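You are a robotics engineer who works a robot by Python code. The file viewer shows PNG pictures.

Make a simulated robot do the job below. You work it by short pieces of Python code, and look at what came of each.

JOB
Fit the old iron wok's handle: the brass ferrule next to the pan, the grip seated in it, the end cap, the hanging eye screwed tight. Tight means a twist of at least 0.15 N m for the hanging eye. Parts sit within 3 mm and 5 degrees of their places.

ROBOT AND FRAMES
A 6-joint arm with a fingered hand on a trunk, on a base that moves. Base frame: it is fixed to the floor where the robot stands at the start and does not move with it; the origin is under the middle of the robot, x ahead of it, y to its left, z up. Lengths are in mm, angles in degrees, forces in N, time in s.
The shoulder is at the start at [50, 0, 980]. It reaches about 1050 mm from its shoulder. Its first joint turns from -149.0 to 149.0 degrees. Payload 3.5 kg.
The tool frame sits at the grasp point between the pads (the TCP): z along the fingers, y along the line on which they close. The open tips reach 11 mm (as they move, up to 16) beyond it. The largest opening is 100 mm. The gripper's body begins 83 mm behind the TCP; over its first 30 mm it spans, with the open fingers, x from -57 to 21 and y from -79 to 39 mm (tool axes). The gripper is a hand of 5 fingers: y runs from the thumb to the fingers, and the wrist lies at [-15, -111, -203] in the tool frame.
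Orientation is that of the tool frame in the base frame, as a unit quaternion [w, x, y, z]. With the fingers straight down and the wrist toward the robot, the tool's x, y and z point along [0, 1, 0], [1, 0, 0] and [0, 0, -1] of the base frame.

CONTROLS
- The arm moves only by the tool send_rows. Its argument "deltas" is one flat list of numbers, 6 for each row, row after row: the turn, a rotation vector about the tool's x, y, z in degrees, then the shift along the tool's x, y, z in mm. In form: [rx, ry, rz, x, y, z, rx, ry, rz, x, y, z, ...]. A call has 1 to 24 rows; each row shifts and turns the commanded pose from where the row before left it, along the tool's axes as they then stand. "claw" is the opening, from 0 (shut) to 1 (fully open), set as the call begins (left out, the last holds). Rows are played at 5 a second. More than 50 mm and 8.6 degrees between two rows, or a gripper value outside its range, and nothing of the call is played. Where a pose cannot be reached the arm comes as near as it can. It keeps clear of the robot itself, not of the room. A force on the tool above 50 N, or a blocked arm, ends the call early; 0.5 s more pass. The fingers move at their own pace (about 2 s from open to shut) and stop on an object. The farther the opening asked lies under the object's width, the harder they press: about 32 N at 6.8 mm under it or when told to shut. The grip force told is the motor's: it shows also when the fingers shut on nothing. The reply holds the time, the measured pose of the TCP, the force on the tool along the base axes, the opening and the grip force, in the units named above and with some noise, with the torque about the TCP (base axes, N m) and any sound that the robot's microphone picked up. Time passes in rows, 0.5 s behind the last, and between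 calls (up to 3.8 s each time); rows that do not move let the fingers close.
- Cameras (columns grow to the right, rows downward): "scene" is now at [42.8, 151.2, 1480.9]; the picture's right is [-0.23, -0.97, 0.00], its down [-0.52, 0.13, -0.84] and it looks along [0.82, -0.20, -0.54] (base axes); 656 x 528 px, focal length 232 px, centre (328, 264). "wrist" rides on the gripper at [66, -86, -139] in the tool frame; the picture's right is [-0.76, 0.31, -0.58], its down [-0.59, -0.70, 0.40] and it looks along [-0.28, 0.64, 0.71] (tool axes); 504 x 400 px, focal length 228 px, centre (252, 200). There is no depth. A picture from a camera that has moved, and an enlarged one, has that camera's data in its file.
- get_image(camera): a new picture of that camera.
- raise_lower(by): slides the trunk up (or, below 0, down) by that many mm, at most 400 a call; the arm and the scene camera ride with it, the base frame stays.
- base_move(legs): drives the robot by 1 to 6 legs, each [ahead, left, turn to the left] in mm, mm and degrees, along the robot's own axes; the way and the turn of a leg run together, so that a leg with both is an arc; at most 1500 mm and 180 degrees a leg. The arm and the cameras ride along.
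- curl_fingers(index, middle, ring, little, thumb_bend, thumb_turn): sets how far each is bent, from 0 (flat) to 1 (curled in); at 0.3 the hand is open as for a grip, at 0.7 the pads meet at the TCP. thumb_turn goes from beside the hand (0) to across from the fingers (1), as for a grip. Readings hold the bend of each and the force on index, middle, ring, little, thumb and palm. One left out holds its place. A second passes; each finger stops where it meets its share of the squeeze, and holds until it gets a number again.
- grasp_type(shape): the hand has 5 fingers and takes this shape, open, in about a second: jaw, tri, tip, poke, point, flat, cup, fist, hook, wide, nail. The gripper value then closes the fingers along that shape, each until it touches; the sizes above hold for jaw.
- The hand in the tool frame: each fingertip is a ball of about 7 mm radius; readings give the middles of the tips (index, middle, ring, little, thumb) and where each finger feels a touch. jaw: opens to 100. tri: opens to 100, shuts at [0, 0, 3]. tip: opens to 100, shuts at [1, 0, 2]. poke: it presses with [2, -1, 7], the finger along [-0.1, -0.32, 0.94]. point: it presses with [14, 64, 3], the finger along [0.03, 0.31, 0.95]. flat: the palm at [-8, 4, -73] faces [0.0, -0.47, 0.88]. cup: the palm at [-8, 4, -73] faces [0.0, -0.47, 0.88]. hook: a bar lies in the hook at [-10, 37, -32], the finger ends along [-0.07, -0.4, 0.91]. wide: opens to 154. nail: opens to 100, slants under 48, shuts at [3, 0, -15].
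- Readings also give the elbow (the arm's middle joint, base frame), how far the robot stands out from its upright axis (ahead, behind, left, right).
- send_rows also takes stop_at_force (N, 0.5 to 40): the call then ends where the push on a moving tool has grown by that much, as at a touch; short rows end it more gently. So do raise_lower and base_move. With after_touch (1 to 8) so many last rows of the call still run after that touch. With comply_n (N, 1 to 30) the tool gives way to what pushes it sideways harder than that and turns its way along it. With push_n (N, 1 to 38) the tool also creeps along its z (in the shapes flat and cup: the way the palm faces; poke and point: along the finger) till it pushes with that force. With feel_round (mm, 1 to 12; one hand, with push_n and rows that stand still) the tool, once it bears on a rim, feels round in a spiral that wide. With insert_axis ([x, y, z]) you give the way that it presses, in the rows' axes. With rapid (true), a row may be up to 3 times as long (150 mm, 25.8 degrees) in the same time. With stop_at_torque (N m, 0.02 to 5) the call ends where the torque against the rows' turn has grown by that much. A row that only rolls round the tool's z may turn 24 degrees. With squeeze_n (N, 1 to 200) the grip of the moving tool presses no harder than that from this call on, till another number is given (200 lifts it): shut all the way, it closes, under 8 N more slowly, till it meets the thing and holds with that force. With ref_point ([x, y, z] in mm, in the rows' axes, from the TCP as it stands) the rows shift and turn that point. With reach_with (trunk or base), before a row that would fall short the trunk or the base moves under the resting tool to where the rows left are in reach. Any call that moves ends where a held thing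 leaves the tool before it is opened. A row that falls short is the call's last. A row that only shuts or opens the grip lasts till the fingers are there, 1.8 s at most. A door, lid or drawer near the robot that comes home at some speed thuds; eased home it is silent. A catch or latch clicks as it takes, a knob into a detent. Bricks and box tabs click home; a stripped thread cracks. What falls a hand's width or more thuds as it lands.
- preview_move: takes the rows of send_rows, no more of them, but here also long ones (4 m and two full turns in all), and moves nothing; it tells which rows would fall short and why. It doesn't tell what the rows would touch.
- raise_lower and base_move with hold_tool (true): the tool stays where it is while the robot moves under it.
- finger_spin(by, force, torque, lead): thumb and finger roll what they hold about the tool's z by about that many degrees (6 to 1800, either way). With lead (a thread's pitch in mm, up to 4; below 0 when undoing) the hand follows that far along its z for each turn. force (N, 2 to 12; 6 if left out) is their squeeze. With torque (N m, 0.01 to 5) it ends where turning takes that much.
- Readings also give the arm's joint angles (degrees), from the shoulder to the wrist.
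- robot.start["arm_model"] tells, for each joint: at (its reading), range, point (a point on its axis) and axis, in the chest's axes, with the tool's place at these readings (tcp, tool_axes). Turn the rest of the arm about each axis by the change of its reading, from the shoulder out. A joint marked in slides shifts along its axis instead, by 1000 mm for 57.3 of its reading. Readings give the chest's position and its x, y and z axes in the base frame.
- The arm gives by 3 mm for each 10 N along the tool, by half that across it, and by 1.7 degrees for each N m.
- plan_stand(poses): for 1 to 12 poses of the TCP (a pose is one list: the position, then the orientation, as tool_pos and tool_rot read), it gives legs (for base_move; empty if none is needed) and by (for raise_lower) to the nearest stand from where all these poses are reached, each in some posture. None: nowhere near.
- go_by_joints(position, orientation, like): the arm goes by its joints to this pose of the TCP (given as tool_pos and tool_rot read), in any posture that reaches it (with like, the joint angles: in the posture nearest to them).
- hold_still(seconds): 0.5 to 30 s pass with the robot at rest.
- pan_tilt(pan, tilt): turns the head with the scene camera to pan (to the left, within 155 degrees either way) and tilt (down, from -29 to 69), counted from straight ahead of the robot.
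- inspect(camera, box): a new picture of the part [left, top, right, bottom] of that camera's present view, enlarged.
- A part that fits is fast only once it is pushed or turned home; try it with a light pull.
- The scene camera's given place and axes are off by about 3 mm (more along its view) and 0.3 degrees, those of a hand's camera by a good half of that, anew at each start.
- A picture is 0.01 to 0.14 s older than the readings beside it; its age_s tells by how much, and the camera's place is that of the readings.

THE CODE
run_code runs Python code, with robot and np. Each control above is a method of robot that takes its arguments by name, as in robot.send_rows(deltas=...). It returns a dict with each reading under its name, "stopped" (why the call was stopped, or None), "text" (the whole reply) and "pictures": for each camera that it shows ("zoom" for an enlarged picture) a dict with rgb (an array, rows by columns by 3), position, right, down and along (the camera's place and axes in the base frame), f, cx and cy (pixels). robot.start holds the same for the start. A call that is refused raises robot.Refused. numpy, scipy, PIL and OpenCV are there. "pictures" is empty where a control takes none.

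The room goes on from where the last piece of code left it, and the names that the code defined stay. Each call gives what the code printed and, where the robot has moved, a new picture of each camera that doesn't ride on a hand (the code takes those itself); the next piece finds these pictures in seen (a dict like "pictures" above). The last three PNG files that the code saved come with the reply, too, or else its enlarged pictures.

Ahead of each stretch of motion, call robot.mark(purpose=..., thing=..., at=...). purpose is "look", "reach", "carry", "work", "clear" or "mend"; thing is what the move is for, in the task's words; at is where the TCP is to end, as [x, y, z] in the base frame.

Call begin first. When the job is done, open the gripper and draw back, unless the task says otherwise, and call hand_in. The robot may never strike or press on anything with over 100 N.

Request:
begin()

```text
The code runs in /workdir/runs/start0.
time: 0.0
tool_pos: [658.9, 344.9, 1133.7]
tool_rot: [0.001, 0.707, 0.707, -0.001]
wrist_force: [0.8, 0.5, 0.1]
torque: [0.01, 0.01, 0.01]
grip_width: 100.0
finger_force: 0.0
shape: jaw
bend: [0.3, 0.3, 0.3, 0.3, 0.3, 0.98]
finger forces: [0.0, 0.1, 0.1, 0.0, 0.1, 0.0]
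fingertips: [[6.1, 54.3, -0.5], [-11.2, 56.4, 4.7], [-28.2, 56.2, 0.4], [-42.9, 52.5, -21.1], [0.2, -57.7, 3.3]]
joint angles: [-33.4, 121.0, 0.0, 12.3, -19.3, -88.9, 28.1]
elbow: [476.7, 278.5, 1287.6]
trunk travel left (down, up): [-475.0, 235.0]
robot x, y, heading: [1.5, 0.4, 0.2]
stands out: [731.0, 310.0, 429.0, 310.0]
chest position: [-0.7, 2.0, 979.7]
chest axes: [[1.0, 0.0, -0.0006], [0.0, 1.0, -0.0014], [0.0006, 0.0014, 1.0]]
head pan, tilt: [-13.6, 32.5]
at 0 s; pictures: scene
```

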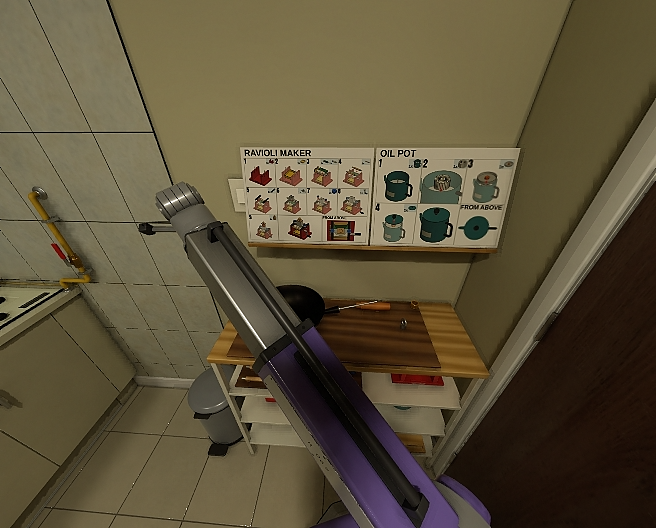

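```python
print(robot.start.keys())
for k,v in robot.start.items():
    if k not in('pictures','text'): print(k, v)
r=robot.inspect(camera='scene',box=[260,260,460,380])
z=r['pictures']['zoom']; print({k:v for k,v in z.items() if k!='rgb'}, z['rgb'].shape)
r=robot.inspect(camera='scene',box=[320,280,430,350])
r=robot.get_image(camera='wrist')
from PIL import Image
Image.fromarray(r['pictures']['wrist']['rgb']).save('w.png')
```

```text
dict_keys(['stopped', 'text', 'time', 'tool_pos', 'tool_rot', 'wrist_force', 'torque', 'grip_width', 'finger_force', 'shape', 'bend', 'finger forces', 'fingertips', 'joint angles', 'elbow', 'trunk travel left (down, up)', 'robot x, y, heading', 'stands out', 'chest position', 'chest axes', 'head pan, tilt', 'pictures', 'arm_model'])
stopped None
time 0.0
tool_pos [658.9, 344.9, 1133.7]
tool_rot [0.001, 0.707, 0.707, -0.001]
wrist_force [0.8, 0.5, 0.1]
torque [0.01, 0.01, 0.01]
grip_width 100.0
finger_force 0.0
shape jaw
bend [0.3, 0.3, 0.3, 0.3, 0.3, 0.98]
finger forces [0.0, 0.1, 0.1, 0.0, 0.1, 0.0]
fingertips [[6.1, 54.3, -0.5], [-11.2, 56.4, 4.7], [-28.2, 56.2, 0.4], [-42.9, 52.5, -21.1], [0.2, -57.7, 3.3]]
joint angles [-33.4, 121.0, 0.0, 12.3, -19.3, -88.9, 28.1]
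elbow [476.7, 278.5, 1287.6]
trunk travel left (down, up) [-475.0, 235.0]
robot x, y, heading [1.5, 0.4, 0.2]
stands out [731.0, 310.0, 429.0, 310.0]
chest position [-0.7, 2.0, 979.7]
chest axes [[1.0, 0.0, -0.0006], [0.0, 1.0, -0.0014], [0.0006, 0.0014, 1.0]]
head pan, tilt [-13.6, 32.5]
arm_model {'at': [-33.35, 121.0, 0.0, 12.33, -19.3, -88.87, 28.13], 'range': [[-147.0, 147.0], [38.0, 138.0], [0.0, 0.0], [0.0, 19.0], [-164.0, 164.0], [-115.0, 115.0], [-172.0, 172.0]], 'point': [[49.5, -1.2, -129.7], [49.4, -1.4, 0.3], [307.0, 168.0, 186.2], [475.3, 278.6, 307.6], [475.3, 278.6, 307.6], [546.9, 325.7, 359.2], [586.1, 325.8, 307.3]], 'axis': [[0.0006, 0.0014, -1.0], [0.5498, -0.8353, -0.0009], [0.0, 0.0, 0.0], [0.7157, 0.4705, 0.5162], [0.7157, 0.4705, 0.5162], [0.3765, -0.8824, 0.2823], [0.6023, 0.0016, -0.7983]], 'slides': [False, False, False, True, False, False, False], 'tcp': [658.2, 341.1, 156.4], 'tool_axes': [[-0.0001, 1.0, 0.0019], [1.0, 0.0001, 0.0006], [0.0006, 0.0019, -1.0]]}
{'position': array([  42.8,  151.2, 1480.9]), 'right': array([-0.2349, -0.972 ,  0.0016]), 'down': array([-0.5234,  0.1251, -0.8429]), 'along': array([ 0.8191, -0.1988, -0.5381]), 'f': 762.3, 'cx': 223.0, 'cy': 80.3, 'age_s': 0.023} (528, 656, 3)
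at 0 s; pictures: w.png
```

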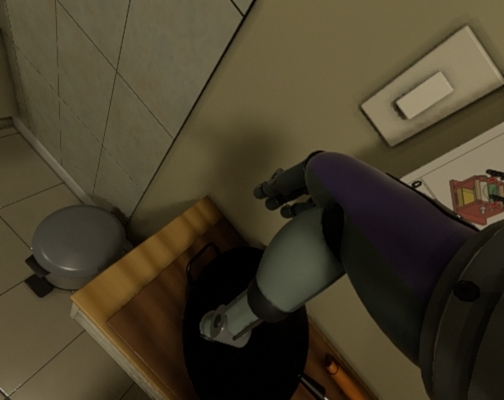

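```python
r=robot.inspect(camera='scene',box=[260,260,460,380]); Image.fromarray(r['pictures']['zoom']['rgb']).save('a.png')
r=robot.inspect(camera='scene',box=[320,270,430,358]); Image.fromarray(r['pictures']['zoom']['rgb']).save('b.png')
r=robot.inspect(camera='scene',box=[200,270,500,510]); Image.fromarray(r['pictures']['zoom']['rgb']).save('c.png')
```

```text
at 0 s; pictures: a.png, b.png, c.png
```

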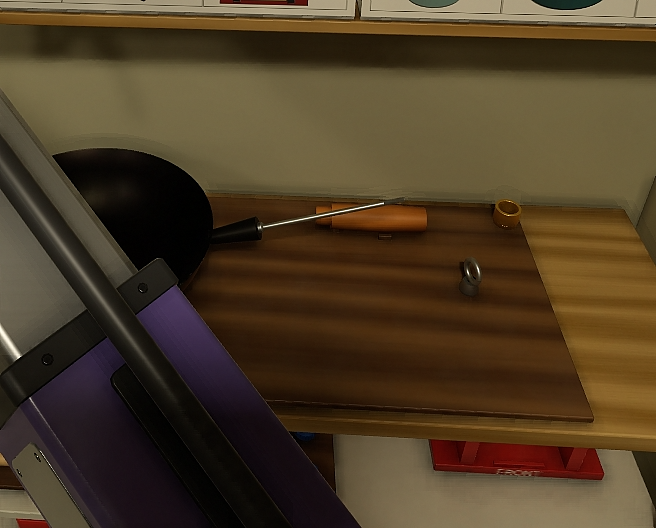

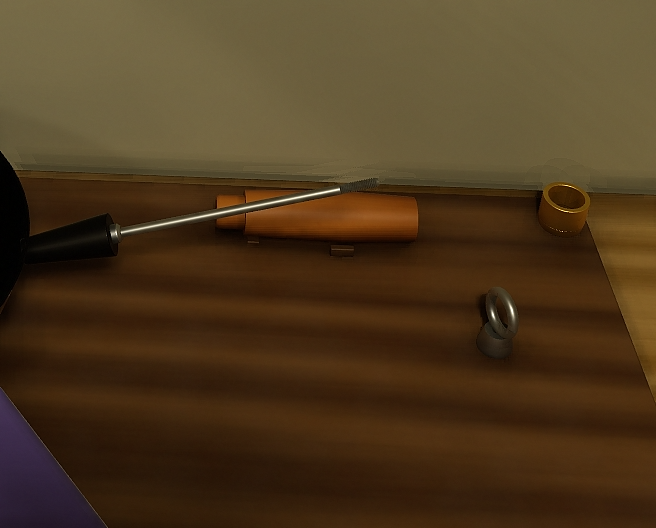

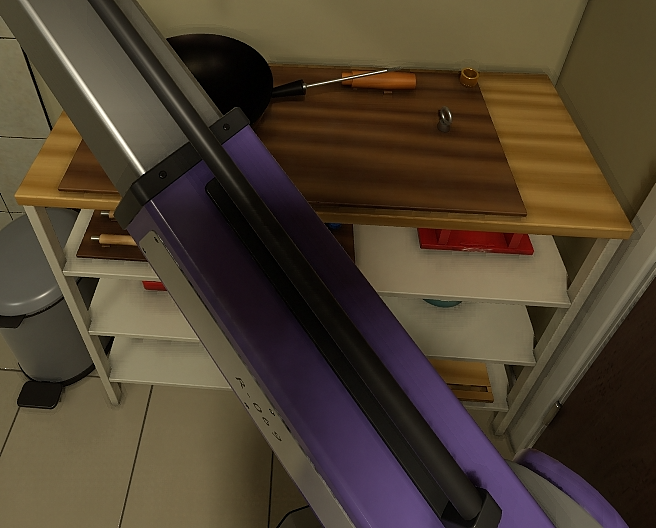

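```python
def zoom(cam,box,name):
    r=robot.inspect(camera=cam,box=box); p=r['pictures']['zoom']; Image.fromarray(p['rgb']).save(name); return p
z1=zoom('scene',[390,290,430,334],'a.png')
z2=zoom('scene',[345,290,400,325],'b.png')
z3=zoom('wrist',[60,190,400,400],'c.png')
print({k:v for k,v in z1.items() if k!='rgb'})
```

```text
{'position': array([  42.8,  151.2, 1480.9]), 'right': array([-0.2349, -0.972 ,  0.0016]), 'down': array([-0.5234,  0.1251, -0.8429]), 'along': array([ 0.8191, -0.1988, -0.5381]), 'f': 2789.0, 'cx': -656.0, 'cy': -312.0, 'age_s': 0.023}
at 0 s; pictures: a.png, b.png, c.png
```

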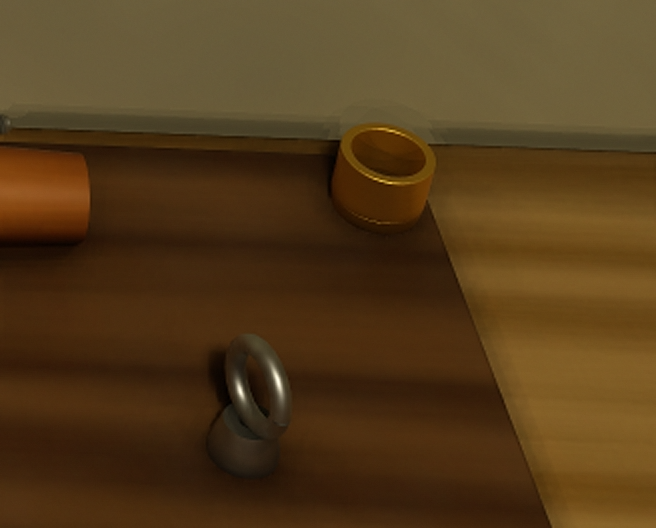

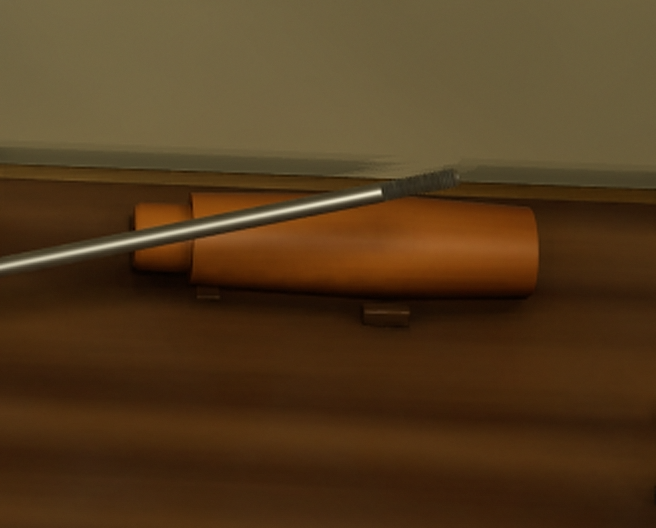

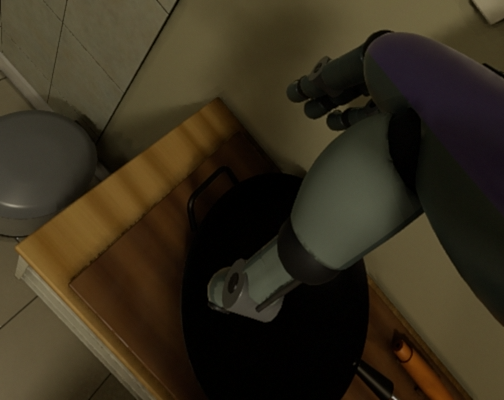

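```python
def ray(p,u,v):
    d=np.array(p['along'])+np.array(p['right'])*(u-p['cx'])/p['f']+np.array(p['down'])*(v-p['cy'])/p['f']
    return np.array(p['position'],float), d/np.linalg.norm(d)
def tri(*rs):
    A=np.zeros((3,3));b=np.zeros(3)
    for o,d in rs:
        M=np.eye(3)-np.outer(d,d);A+=M;b+=M@o
    x=np.linalg.solve(A,b)
    return x,[float(np.linalg.norm(np.cross(x-o,d))) for o,d in rs]
def onz(p,u,v,z):
    o,d=ray(p,u,v); return o+d*(z-o[2])/d[2]
def proj(p,X):
    X=np.array(X,float)-p['position']; zz=X@p['along']
    return np.array([p['cx']+p['f']*(X@p['right'])/zz,p['cy']+p['f']*(X@p['down'])/zz])
np.set_printoptions(precision=2,suppress=True)
zs=zoom('scene',[200,290,290,380],'a.png')
zw=zoom('wrist',[280,330,380,400],'b.png')
zs2=zoom('scene',[310,285,380,335],'c.png')
print({k:v for k,v in zw.items() if k!='rgb'})
```

```text
{'position': array([ 573.4,  410.5, 1272.7]), 'right': array([ 0.31, -0.76,  0.58]), 'down': array([-0.7 , -0.59, -0.4 ]), 'along': array([ 0.64, -0.28, -0.71]), 'f': 1146.4, 'cx': -141.1, 'cy': -608.0, 'age_s': 0.025}
at 0 s; pictures: a.png, b.png, c.png
```

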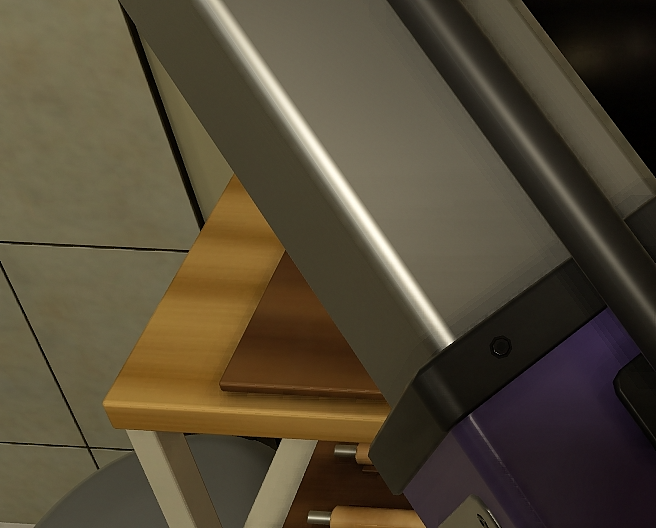

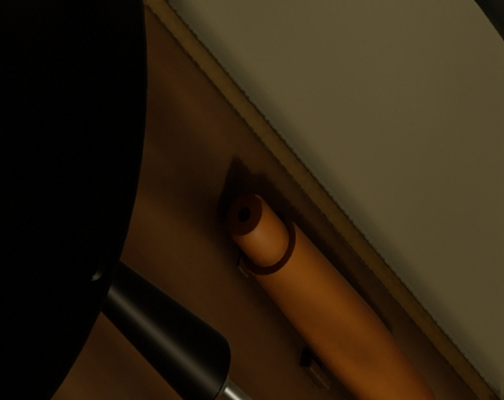

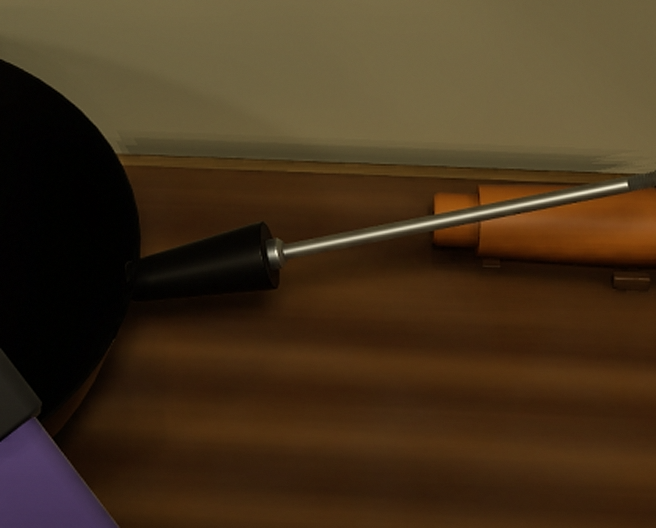

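```python
W0=robot.get_image(camera='wrist')['pictures']['wrist']
S0=robot.get_image(camera='scene')['pictures']['scene']
zw2=zoom('wrist',[60,260,160,340],'a.png')
print('table corner',tri(ray(zs,103,403),ray(W0,71,297)))
print('board corner',tri(ray(zs,220,384),ray(W0,107,320)))
print('tenon',tri(ray(zs2,433,221),ray(zw,244,214)))
print('socket',tri(ray(zs2,270,256),ray(zw,222,380)))
```

```text
table corner (array([608.57, 432.48, 794.76]), [1.7616643672055758, 1.76166436720553])
board corner (array([601.46, 367.46, 800.14]), [1.8577158697422678, 1.857715869742366])
tenon (array([ 709.15, -129.86,  821.89]), [1.2207497905235452, 1.2207497905233842])
socket (array([630.08, -31.61, 898.18]), [0.5134331844957557, 0.5134331844958121])
at 0 s; pictures: a.png
```

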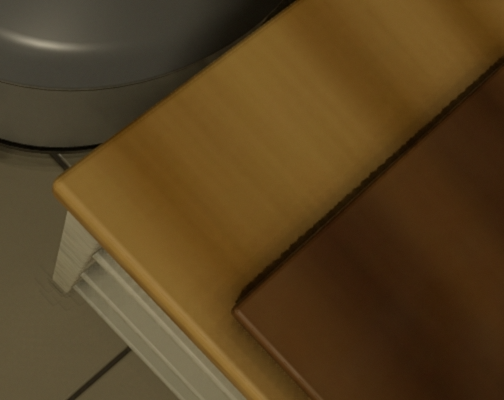

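```python
for n,(u,v,z) in dict(tFL=(207,358,795),tFR=(489,374,795),tBR=(451,304,795),bFR=(441,367,801),bBR=(418,303,801),bFL=(227,357,801),eye=(403,327,801),ferr=(414.5,307,801),gripend=(389.5,306,815),shelfL=(248,244,1000),shelfR=(497,250,1000)).items():
    print(n,onz(S0,u,v,z))
print('eye base',onz(z1,243,448,801),'ferr base',onz(z1,380,205,801))
print(onz(z2,133,238,818),onz(z2,538,253,818))
for z in (898,920,940,960): print('tip',z,onz(z2,458,176,z))
```

```text
tFL [611.64 430.18 795.  ]
tFR [ 342.26 -444.57  795.  ]
tBR [ 650.65 -544.13  795.  ]
bFR [ 395.79 -308.57  801.  ]
bBR [ 684.01 -403.82  801.  ]
bFL [595.14 363.6  801.  ]
eye [ 576.55 -273.53  801.  ]
ferr [ 665.21 -375.72  801.  ]
gripend [ 682.01 -267.07  815.  ]
shelfL [1017.78  280.2  1000.  ]
shelfR [ 715.26 -752.09 1000.  ]
eye base [ 575.15 -272.39  801.  ] ferr base [ 664.94 -374.75  801.  ]
[ 715.19 -132.47  818.  ] [ 675.41 -266.07  818.  ]
tip 898 [ 637.08 -207.11  898.  ]
tip 920 [ 614.65 -193.59  920.  ]
tip 940 [ 594.26 -181.29  940.  ]
tip 960 [ 573.87 -169.    960.  ]
at 0 s; pictures: none, as the robot has not moved
```

```python
U=np.array([0.956,-0.294,0]);U/=np.linalg.norm(U);V=np.array([-U[1],U[0],0]);Z=np.array([0,0,1.])
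TB=np.stack([U,V,Z],1)
def T(x): return TB.T@np.array(x,float)
def B(t): return TB@np.array(t,float)
def onu(p,u,v,uu):
    o,d=ray(p,u,v); return o+d*(uu-o@U)/(d@U)
for n,(u,v) in dict(shelfL=(248,245),shelfR=(497,250),boardTL=(240,147),boardTR=(520,149),corner1=(455,304),corner2=(572,0),sw=(231,180)).items():
    print(n,[T(onu(S0,u,v,uu)) for uu in (730,760,787)])
for n,(u,v) in dict(doorbot=(437,478),skirt=(190,388),skirt2=(140,383),legFL=(253,453)).items(): print(n,T(onz(S0,u,v,0)))
a=zoom('scene',[220,130,320,270],'a.png')
b=zoom('scene',[440,200,540,320],'b.png')
c=zoom('wrist',[340,10,504,250],'c.png')
```

```text
shelfL [array([ 730.  ,  494.2 , 1082.18]), array([ 760.  ,  507.98, 1065.87]), array([ 787.  ,  520.39, 1051.2 ])]
shelfR [array([ 730.  , -380.55, 1092.52]), array([ 760.  , -402.54, 1076.63]), array([ 787.  , -422.33, 1062.34])]
boardTL [array([ 730.  ,  457.61, 1403.84]), array([ 760.  ,  469.9 , 1400.69]), array([ 787.  ,  480.96, 1397.85])]
boardTR [array([ 730.  , -322.49, 1405.07]), array([ 760.  , -342.1 , 1401.96]), array([ 787.  , -359.76, 1399.17])]
corner1 [array([ 730.  , -312.25,  841.17]), array([ 760.  , -331.44,  815.01]), array([ 787.  , -348.72,  791.46])]
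corner2 [array([ 730.  , -306.65, 1684.69]), array([ 760.  , -325.62, 1693.03]), array([ 787.  , -342.69, 1700.53])]
sw [array([ 730.  ,  505.55, 1310.86]), array([ 760.  ,  519.8 , 1303.91]), array([ 787.  ,  532.62, 1297.65])]
doorbot [ 419.84 -349.05    0.  ]
skirt [ 772.96 1093.37   -0.  ]
skirt2 [ 784.73 1439.16   -0.  ]
legFL [462.04 574.46   0.  ]
at 0 s; pictures: a.png, b.png, c.png
```

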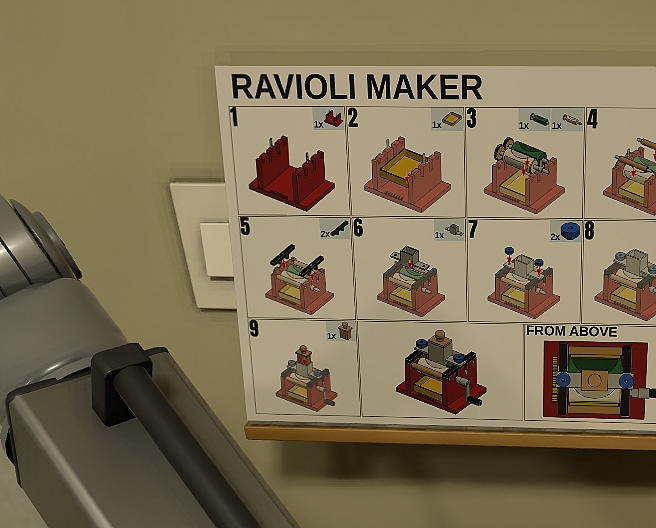

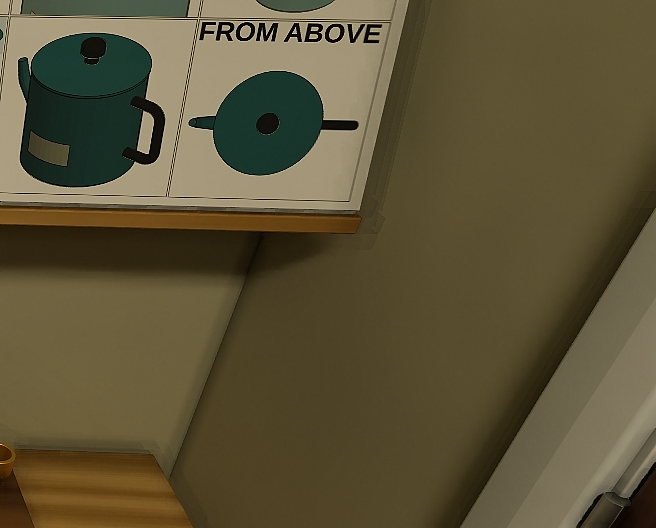

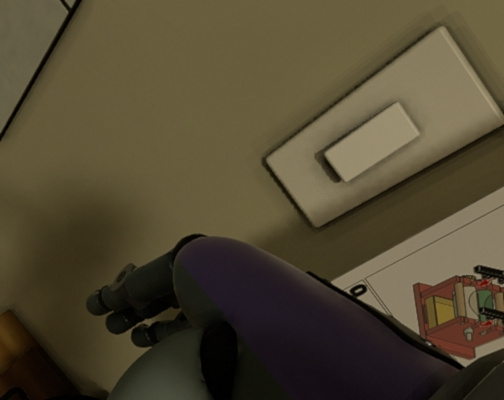

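```python
from scipy.spatial.transform import Rotation as Rot, Slerp
from scipy.optimize import least_squares
AM=robot.start['arm_model']
def q2R(q): return Rot.from_quat([q[1],q[2],q[3],q[0]]).as_matrix()
def R2q(R):
    q=Rot.from_matrix(R).as_quat(); return [q[3],q[0],q[1],q[2]]
def rv(axis,deg): 
    a=np.array(axis,float); return Rot.from_rotvec(a/np.linalg.norm(a)*np.radians(deg)).as_matrix()
def fk(q,chest):
    R=np.eye(3);t=np.zeros(3);pts=[]
    for i in range(7):
        a=np.array(AM['axis'][i]);p=np.array(AM['point'][i]);d=q[i]-AM['at'][i]
        pts.append(R@p+t+chest)
        if np.linalg.norm(a)<.5: continue
        if AM['slides'][i]: t=t+R@a*d*1000/57.3
        else:
            Ri=rv(a,d); t=t+R@(p-Ri@p); R=R@Ri
    return R@np.array(AM['tcp'])+t+chest, R@np.array(AM['tool_axes']).T, pts
LO=np.array([r[0] for r in AM['range']]);HI=np.array([r[1] for r in AM['range']])
def ik(P,R,q0,chest):
    idx=[0,1,3,4,5,6]
    def f(x):
        q=np.zeros(7);q[idx]=x;p,Rr,_=fk(q,chest)
        return np.r_[p-P,Rot.from_matrix(Rr.T@R).as_rotvec()*200]
    s=least_squares(f,np.array(q0,float)[idx]); q=np.zeros(7);q[idx]=s.x
    return q,np.linalg.norm(s.fun)
last=robot.start
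CH=np.array(last['chest position'])
print(fk(last['joint angles'],CH)[:2])
def frame(y,z):
    z=np.array(z,float);z/=np.linalg.norm(z);y=np.array(y,float);y=y-z*(y@z);y/=np.linalg.norm(y)
    return np.stack([np.cross(y,z),y,z],1)
D0=V*np.cos(np.radians(18))-Z*np.sin(np.radians(18))
q0=last['joint angles']
tests=dict(
 ferr=(B([746,-163,812]),rv(V,-30)@frame(-V,-Z)),
 ferr_tip=(B([612,-10,953]),rv(U,72)@rv(V,-30)@frame(-V,-Z)),
 ferr_home=(B([612,145,901]),rv(U,72)@rv(V,-30)@frame(-V,-Z)),
 grip=(B([723,10,818]),frame(U,-Z)),
 grip_tip=(B([612,-80,975]),rv(U,-18)@frame(U,-Z)),
 grip_home=(B([612,80,920]),rv(U,-18)@frame(U,-Z)),
 eye=(B([630,-91,830]),frame(-V,-Z)),
 eye_on=(B([612,-20,955]),frame(-Z,D0)),
 eye_on2=(B([612,-20,955]),frame(U,D0)),
)
for n,(P,R) in tests.items():
    q,e=ik(P,R,q0,CH); print(n,q,round(e,2),'wrist',T(P+R@[-15,-111,-203]),'cam',T(P+R@[66,-86,-139]))
```

```text
(array([ 656.73,  343.31, 1135.77]), array([[-0.,  1.,  0.],
       [ 1.,  0.,  0.],
       [ 0.,  0., -1.]]))
ferr [ 23.61  90.01   0.     6.24 -38.71 -62.3  103.61] 0.0 wrist [631.51 -52.   980.3 ] cam [733.66 -77.   965.38]
ferr_tip [ 35.53 105.37   0.     0.76  34.94 -89.25 101.95] 0.0 wrist [ 497.51 -135.76 1110.58] cam [ 599.66 -129.3  1082.19]
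ferr_home [ 16.52  99.87   0.    -1.26  28.92 -74.75 114.9 ] 0.0 wrist [ 497.51   19.24 1058.58] cam [ 599.66   25.7  1030.19]
grip [ 19.11  94.12   0.     5.     1.36 -57.15  -2.4 ] 0.0 wrist [ 612.   -5. 1021.] cam [637.  76. 957.]
grip_tip [ 22.9  112.85   0.     0.9  -11.16 -73.75 -12.59] 0.0 wrist [ 501.    -31.54 1172.7 ] cam [ 526.     25.72 1086.8 ]
grip_home [  3.05 106.33   0.     0.47 -23.81 -73.21   8.05] 0.0 wrist [ 501.    128.46 1117.7 ] cam [ 526.    185.72 1031.8 ]
eye [ 16.56  95.3    0.     5.22 -37.22 -94.56  87.22] 0.0 wrist [ 615.   20. 1033.] cam [696.  -5. 969.]
eye_on [  36.45  103.81    0.      6.93   35.72 -112.34   82.1 ] 0.0 wrist [ 597.   -178.76 1123.3 ] cam [ 678.   -125.62 1079.74]
eye_on2 [ 44.19  92.64   0.     1.78  74.89 -79.73  -5.67] 0.0 wrist [ 501.   -217.7  1003.46] cam [ 526.   -131.8  1060.72]
at 0 s; pictures: none, as the robot has not moved
```

```python
x,e=tri(ray(a,254,328),ray(c,357,291));print(T(x),e)
x,e=tri(ray(a,196,308),ray(c,264,160));print('switch',T(x),e)
x,e=tri(ray(a,169,181),ray(c,443,27));print('switch',T(x),e)
for uu in (640,660,680,700): print(uu,T(onu(a,246,432,uu)),T(onu(b,358,224,uu)))
print(robot.start['text'][-400:])
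```

```text
[ 685.52  446.92 1208.78] [0.6567592977296195, 0.6567592977293552]
switch [ 782.98  541.   1187.96] [0.294916748292817, 0.29491674829289793]
switch [ 783.55  540.04 1304.39] [0.4252640469799317, 0.4252640469799618]
640 [ 640.    451.61 1132.8 ] [ 640.   -315.21 1137.05]
660 [ 660.    460.76 1121.98] [ 660.   -329.89 1126.36]
680 [ 680.    469.91 1111.16] [ 680.   -344.57 1115.68]
700 [ 700.    479.06 1100.35] [ 700.   -359.25 1104.99]
], [-42.9, 52.5, -21.1], [0.2, -57.7, 3.3]]
joint angles: [-33.4, 121.0, 0.0, 12.3, -19.3, -88.9, 28.1]
elbow: [476.7, 278.5, 1287.6]
trunk travel left (down, up): [-475.0, 235.0]
robot x, y, heading: [1.5, 0.4, 0.2]
stands out: [731.0, 310.0, 429.0, 310.0]
chest position: [-0.7, 2.0, 979.7]
chest axes: [[1.0, 0.0, -0.0006], [0.0, 1.0, -0.0014], [0.0006, 0.0014, 1.0]]
head pan, tilt: [-13.6, 32.5]
at 0 s; pictures: none, as the robot has not moved
```

```python
import itertools
def pose(r): return np.array(r['tool_pos'],float), q2R(r['tool_rot'])
def rows_from(poses,P0,R0):
    out=[];P,R=P0,R0
    for Pn,Rn in poses:
        out+=list(np.degrees(Rot.from_matrix(R.T@Rn).as_rotvec()))+list(R.T@(Pn-P)); P,R=Pn,Rn
    return [float(x) for x in out]
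def seg(P0,R0,P1,R1,step=45,ang=8,ease=False,n=None):
    w=Rot.from_matrix(R0.T@R1).as_rotvec()
    if n is None: n=max(1,int(np.ceil(max(np.linalg.norm(P1-P0)/step,np.degrees(np.linalg.norm(w))/ang))))
    return [(P0+(P1-P0)*s,R0@Rot.from_rotvec(w*s).as_matrix()) for s in np.arange(1,n+1)/n]
BOX=np.array(list(itertools.product([-58,24],[-68,67],[-127,11])),float)
def check(poses,q=None,chest=None):
    q=last['joint angles'] if q is None else q; chest=np.array(last['chest position']) if chest is None else chest
    for P,R in poses:
        q,e=ik(P,R,q,chest); pts=np.array([T(P+R@b) for b in BOX])
        print(T(P).round(0),'q',q.round(0)[[0,1,3,4,5,6]],'box umax %.0f zmin %.0f'%(pts[:,0].max(),pts[:,2].min()),'cam',T(P+R@[66,-86,-139]).round(0),'wr',T(P+R@[-15,-111,-203]).round(0),'' if e<.5 else 'ERR')
Rf=rv(V,-30)@frame(-V,-Z)
P0,R0=pose(last)
path=seg(P0,R0,B([620,-140,1110]),Rf,step=42)
check(path)
rows=rows_from(path,P0,R0)
print(robot.preview_move(deltas=rows)['text'])
```

```text
[ 534.  482. 1132.] q [-32. 122.  11. -22. -89.  32.] box umax 611 zmin 1118 cam [ 434.  527. 1270.] wr [ 423.  441. 1332.] 
[ 540.  440. 1131.] q [-29. 123.   9. -24. -89.  36.] box umax 611 zmin 1113 cam [ 442.  493. 1268.] wr [ 420.  407. 1326.] 
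[ 546.  399. 1129.] q [-27. 123.   8. -26. -90.  40.] box umax 614 zmin 1108 cam [ 451.  458. 1266.] wr [ 418.  374. 1321.] 
[ 551.  358. 1128.] q [-24. 124.   7. -28. -90.  44.] box umax 622 zmin 1104 cam [ 461.  423. 1264.] wr [ 417.  341. 1316.] 
[ 557.  316. 1126.] q [-21. 125.   6. -30. -90.  47.] box umax 629 zmin 1099 cam [ 471.  387. 1263.] wr [ 417.  310. 1311.] 
[ 563.  275. 1125.] q [-18. 125.   5. -31. -91.  51.] box umax 635 zmin 1095 cam [ 482.  351. 1262.] wr [ 419.  279. 1306.] 
[ 568.  233. 1123.] q [-15. 126.   4. -32. -91.  54.] box umax 640 zmin 1091 cam [ 494.  314. 1261.] wr [ 421.  249. 1302.] 
[ 574.  192. 1122.] q [-11. 126.   3. -33. -91.  57.] box umax 644 zmin 1087 cam [ 506.  277. 1260.] wr [ 425.  219. 1298.] 
[ 580.  150. 1120.] q [ -7. 127.   3. -34. -91.  61.] box umax 647 zmin 1084 cam [ 519.  238. 1260.] wr [ 431.  189. 1294.] 
[ 586.  109. 1119.] q [ -3. 127.   2. -34. -91.  64.] box umax 649 zmin 1081 cam [ 531.  199. 1260.] wr [ 438.  159. 1290.] 
[ 591.   67. 1117.] q [  1. 126.   2. -35. -91.  67.] box umax 650 zmin 1079 cam [ 544.  159. 1260.] wr [ 446.  129. 1287.] 
[ 597.   26. 1116.] q [  5. 126.   2. -35. -90.  70.] box umax 650 zmin 1076 cam [ 557.  118. 1261.] wr [ 456.   99. 1285.] 
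[ 603.  -16. 1114.] q [ 10. 125.   2. -35. -90.  74.] box umax 650 zmin 1074 cam [ 570.   77. 1261.] wr [ 466.   68. 1282.] 
[ 609.  -57. 1113.] q [ 14. 125.   3. -35. -90.  77.] box umax 649 zmin 1073 cam [ 583.   34. 1262.] wr [ 478.   36. 1281.] 
[ 614.  -99. 1111.] q [ 18. 124.   3. -34. -90.  81.] box umax 648 zmin 1072 cam [ 595.  -10. 1263.] wr [ 491.    4. 1279.] 
[ 620. -140. 1110.] q [ 22. 123.   4. -34. -90.  85.] box umax 646 zmin 1071 cam [ 608.  -54. 1263.] wr [ 506.  -29. 1278.] 
every row is in reach
fingertips at the last pose, as now bent (base frame): [[541.0, -372.0, 1112.0], [528.0, -370.0, 1100.0], [512.0, -365.0, 1095.0], [491.0, -354.0, 1106.0], [570.0, -263.0, 1107.0]]
at 0 s; pictures: scene
```

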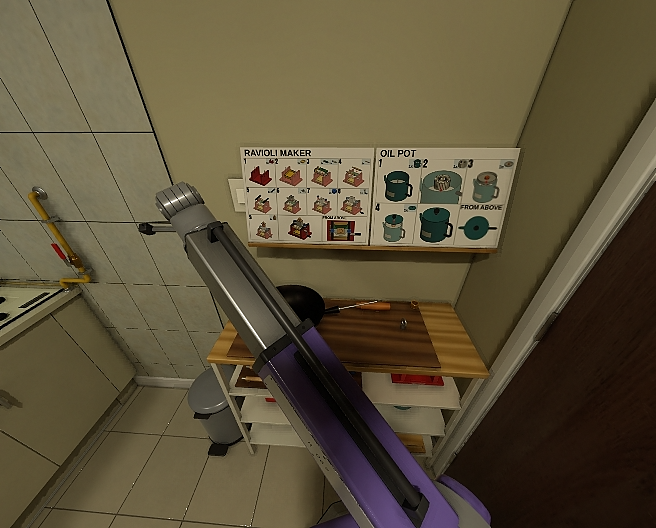

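```python
def show(r):
    global last; last=r
    P,R=pose(r)
    print('t',r['time'],'stop',r['stopped'],'T',T(P),'F(T)',T(r['wrist_force']),'tq',r['torque'],'w',r['grip_width'],'ff',r['finger_force'],'q',r['joint angles'])
    for l in r['text'].split('\n'):
        if not any(l.startswith(k) for k in ('time','tool_','wrist_force','torque','grip_w','finger_force','shape','bend','finger forces','fingertips:','joint','elbow','trunk','robot x','stands','chest','head')): print('  |',l)
    return r
path=seg(P0,R0,B([605,-140,1095]),Rf,step=42)
robot.mark(purpose='reach',thing='brass ferrule',at=list(B([605,-140,945])))
r=show(robot.send_rows(deltas=rows_from(path,P0,R0)))
CP,CR=path[-1]
print(Rot.from_matrix(pose(r)[1].T@CR).as_rotvec(degrees=True))
S1=robot.get_image(camera='scene')['pictures']['scene']
W1=robot.get_image(camera='wrist')['pictures']['wrist'];Image.fromarray(W1['rgb']).save('w.png')
s1a=zoom('scene',[200,260,460,400],'a.png')
```

```text
t 3.9 stop None T [ 607.63 -142.49 1094.3 ] F(T) [ 0.25 -0.13 -0.4 ] tq [0.07, -0.01, 0.05] w 100.0 ff 0.1 q [23.2, 122.4, 0.0, 2.8, -33.6, -88.8, 84.3]
[-0.22 -0.1   0.12]
at 4 s; pictures: scene, w.png, a.png
```

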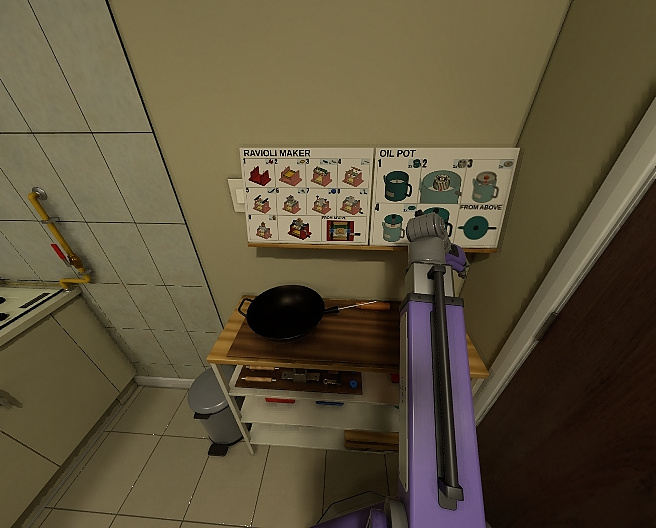

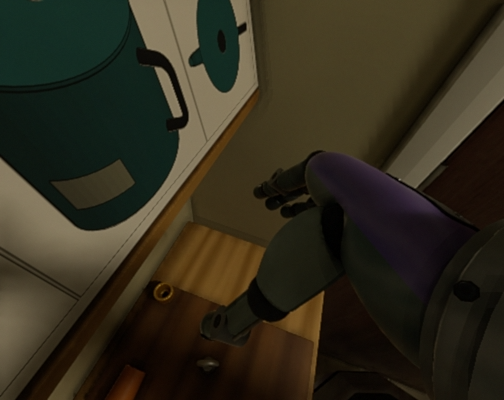

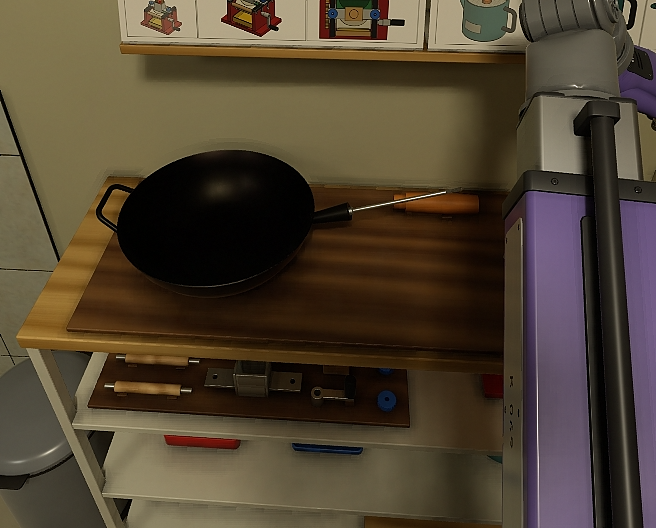

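```python
w1a=zoom('wrist',[120,260,204,326],'a.png')
w1b=zoom('wrist',[70,330,240,400],'b.png')
s1b=zoom('scene',[225,275,345,365],'c.png')
```

```text
at 4 s; pictures: a.png, b.png, c.png
```

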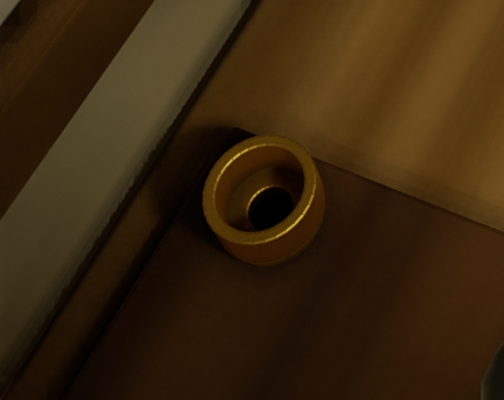

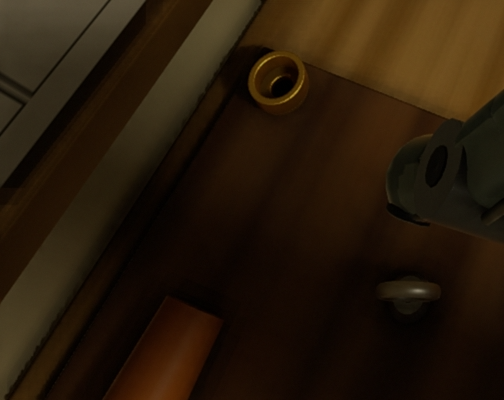

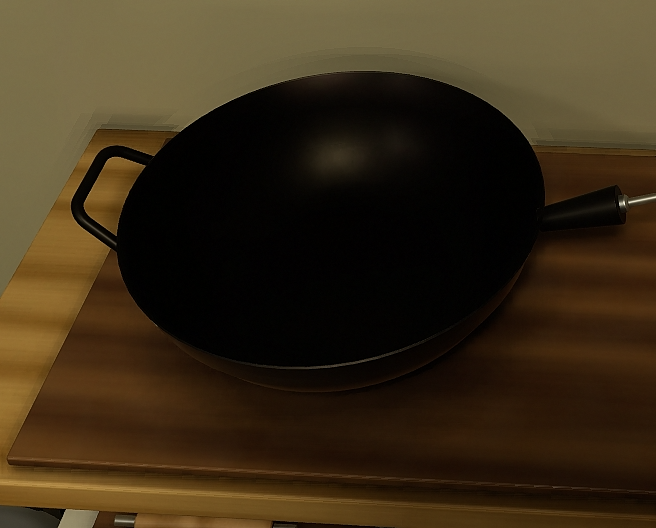

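```python
def bright(p,name,g=0.5,scale=1):
    im=((p['rgb']/255.)**g*255).astype('uint8'); im=Image.fromarray(im)
    if scale!=1: im=im.resize((int(im.width*scale),int(im.height*scale)),Image.LANCZOS)
    im.save(name)
bright(s1b,'a.png',0.4,1.5)
bright(z3,'b.png',0.4,2)
s1c=zoom('scene',[225,345,405,470],'c.png');bright(s1c,'c.png',0.6,1.5)
```

```text
at 4 s; pictures: a.png, b.png, c.png
```

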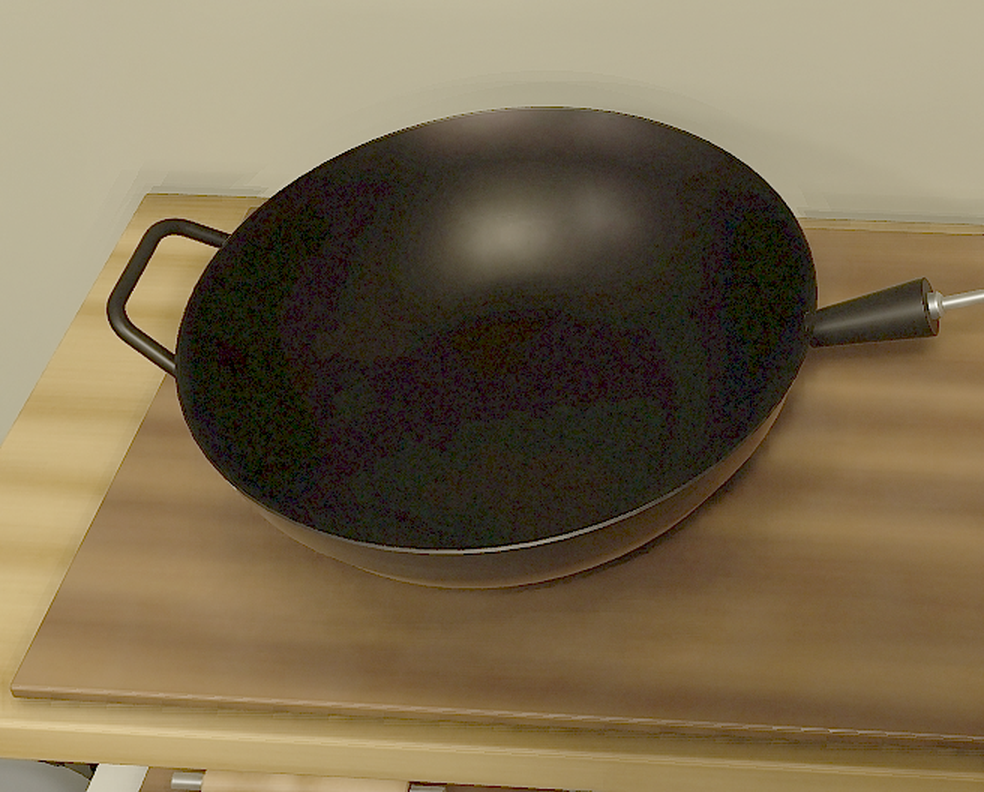

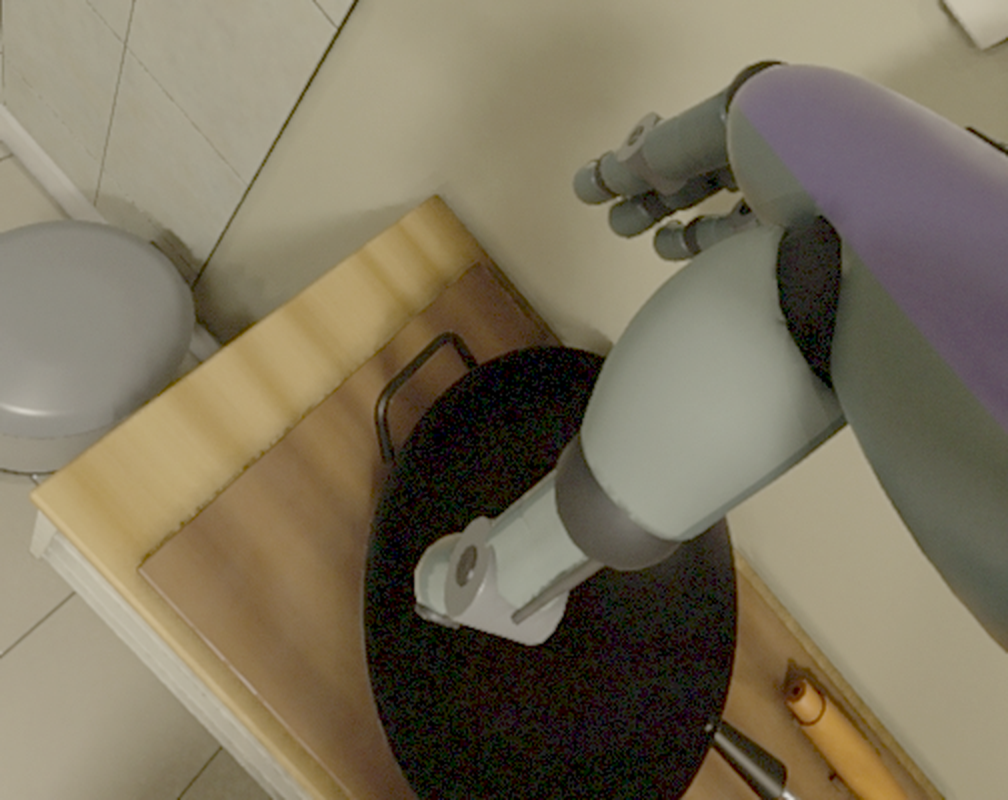

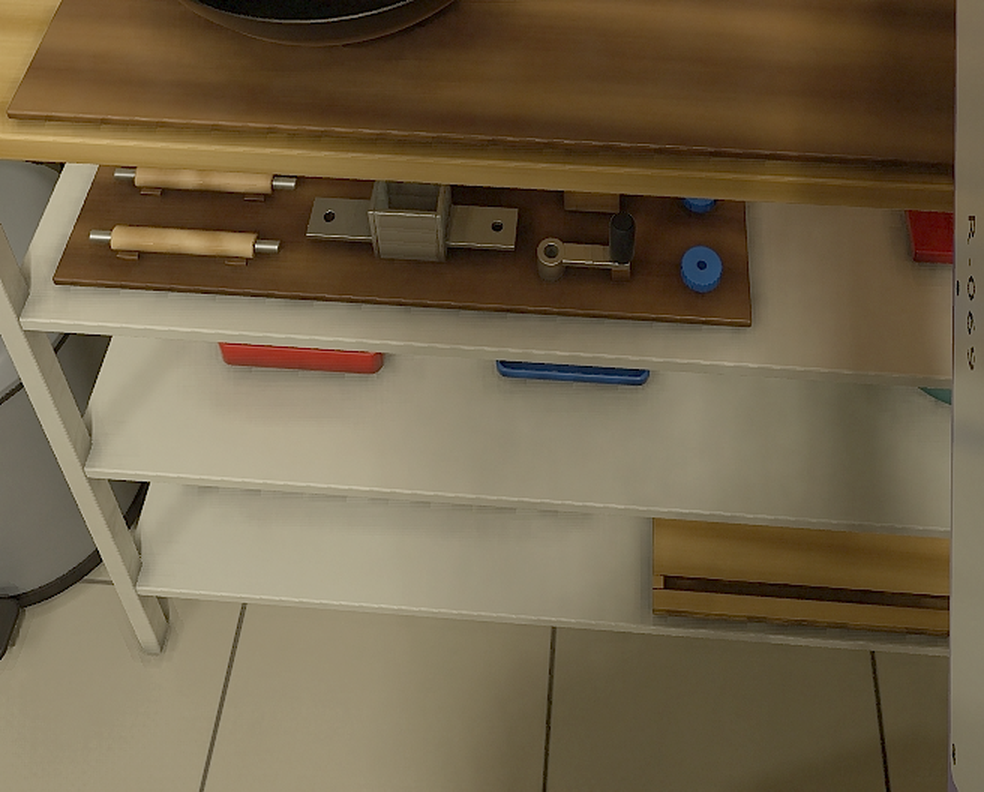

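```python
bright(z1,'a.png',0.5,1.5)
bright(w1b,'b.png',0.45,2)
s1d=zoom('scene',[315,285,405,365],'c.png');bright(s1d,'c.png',0.5,1.5)
```

```text
at 4 s; pictures: a.png, b.png, c.png
```

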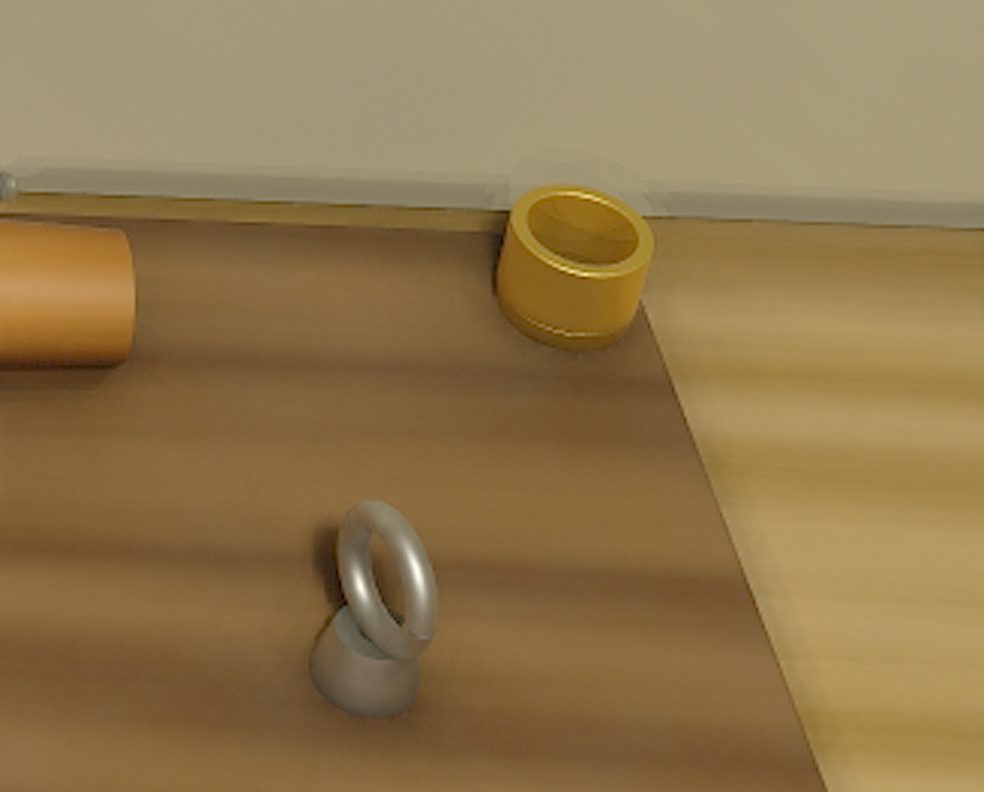

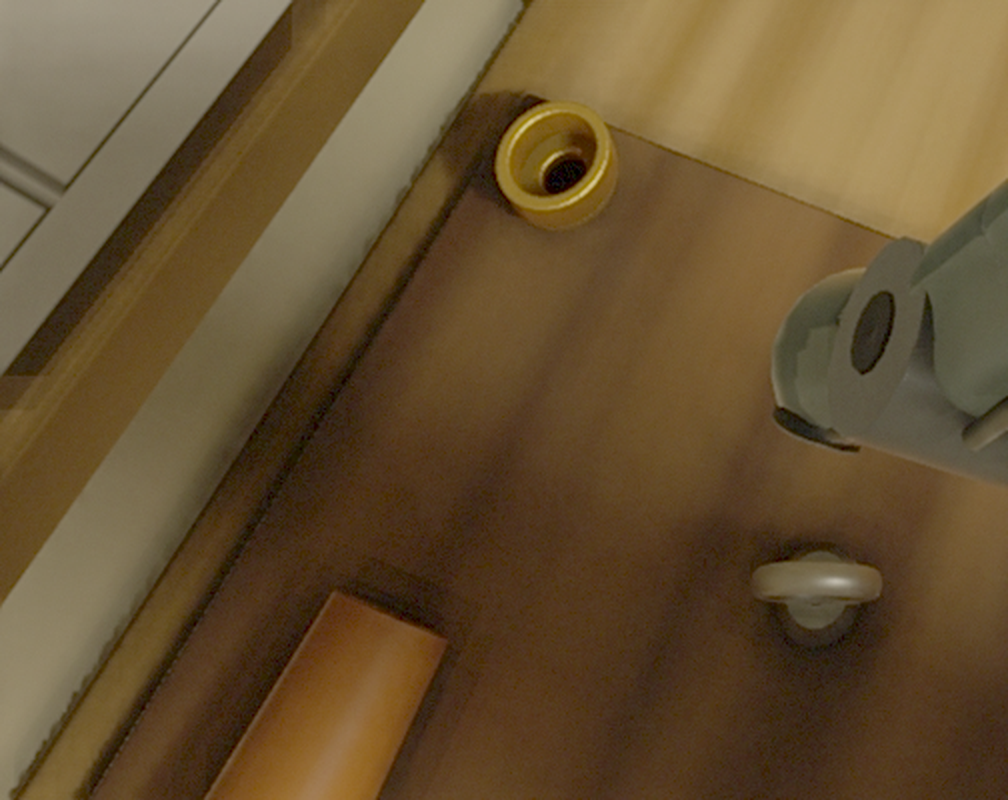

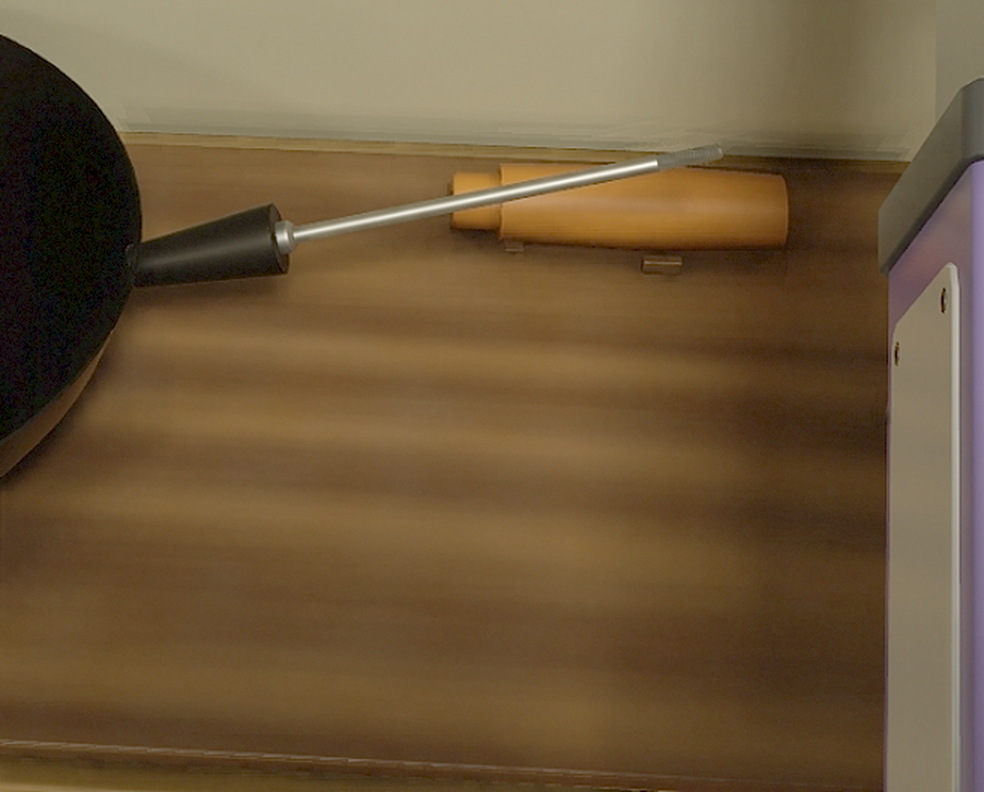

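```python
def Zm(cam,X,half,src=None):
    p=robot.get_image(camera=cam)['pictures'][cam]; u,v=proj(p,X); h,w=p['rgb'].shape[:2]
    hw,hh=half,half*h/w
    u=min(max(u,hw),w-hw);v=min(max(v,hh),h-hh)
    return robot.inspect(camera=cam,box=[float(u-hw),float(v-hh),float(u+hw),float(v+hh)])['pictures']['zoom']
hi_tang=Zm('scene',B([612,80,922]),33)
hi_rim=s1b
robot.mark(purpose='reach',thing='brass ferrule',at=list(B([605,-140,945])))
r=show(robot.raise_lower(by=-150))
print(r['chest position'])
lo_tang=Zm('scene',B([612,80,922]),42)
bright(hi_tang,'a.png',0.6,1.5);bright(lo_tang,'b.png',0.6,1.5)
W2=robot.get_image(camera='wrist')['pictures']['wrist'];bright(W2,'w.png',0.6,2)
```

```text
t 6.4 stop None T [ 607.36 -141.63  945.1 ] F(T) [0.51 0.37 1.  ] tq [0.03, 0.0, -0.01] w 100.0 ff 0.1 q [23.0, 122.4, 0.0, 2.8, -33.7, -88.9, 84.3]
[0.4, 0.5, 829.4]
at 6 s; pictures: scene, a.png, b.png, w.png
```

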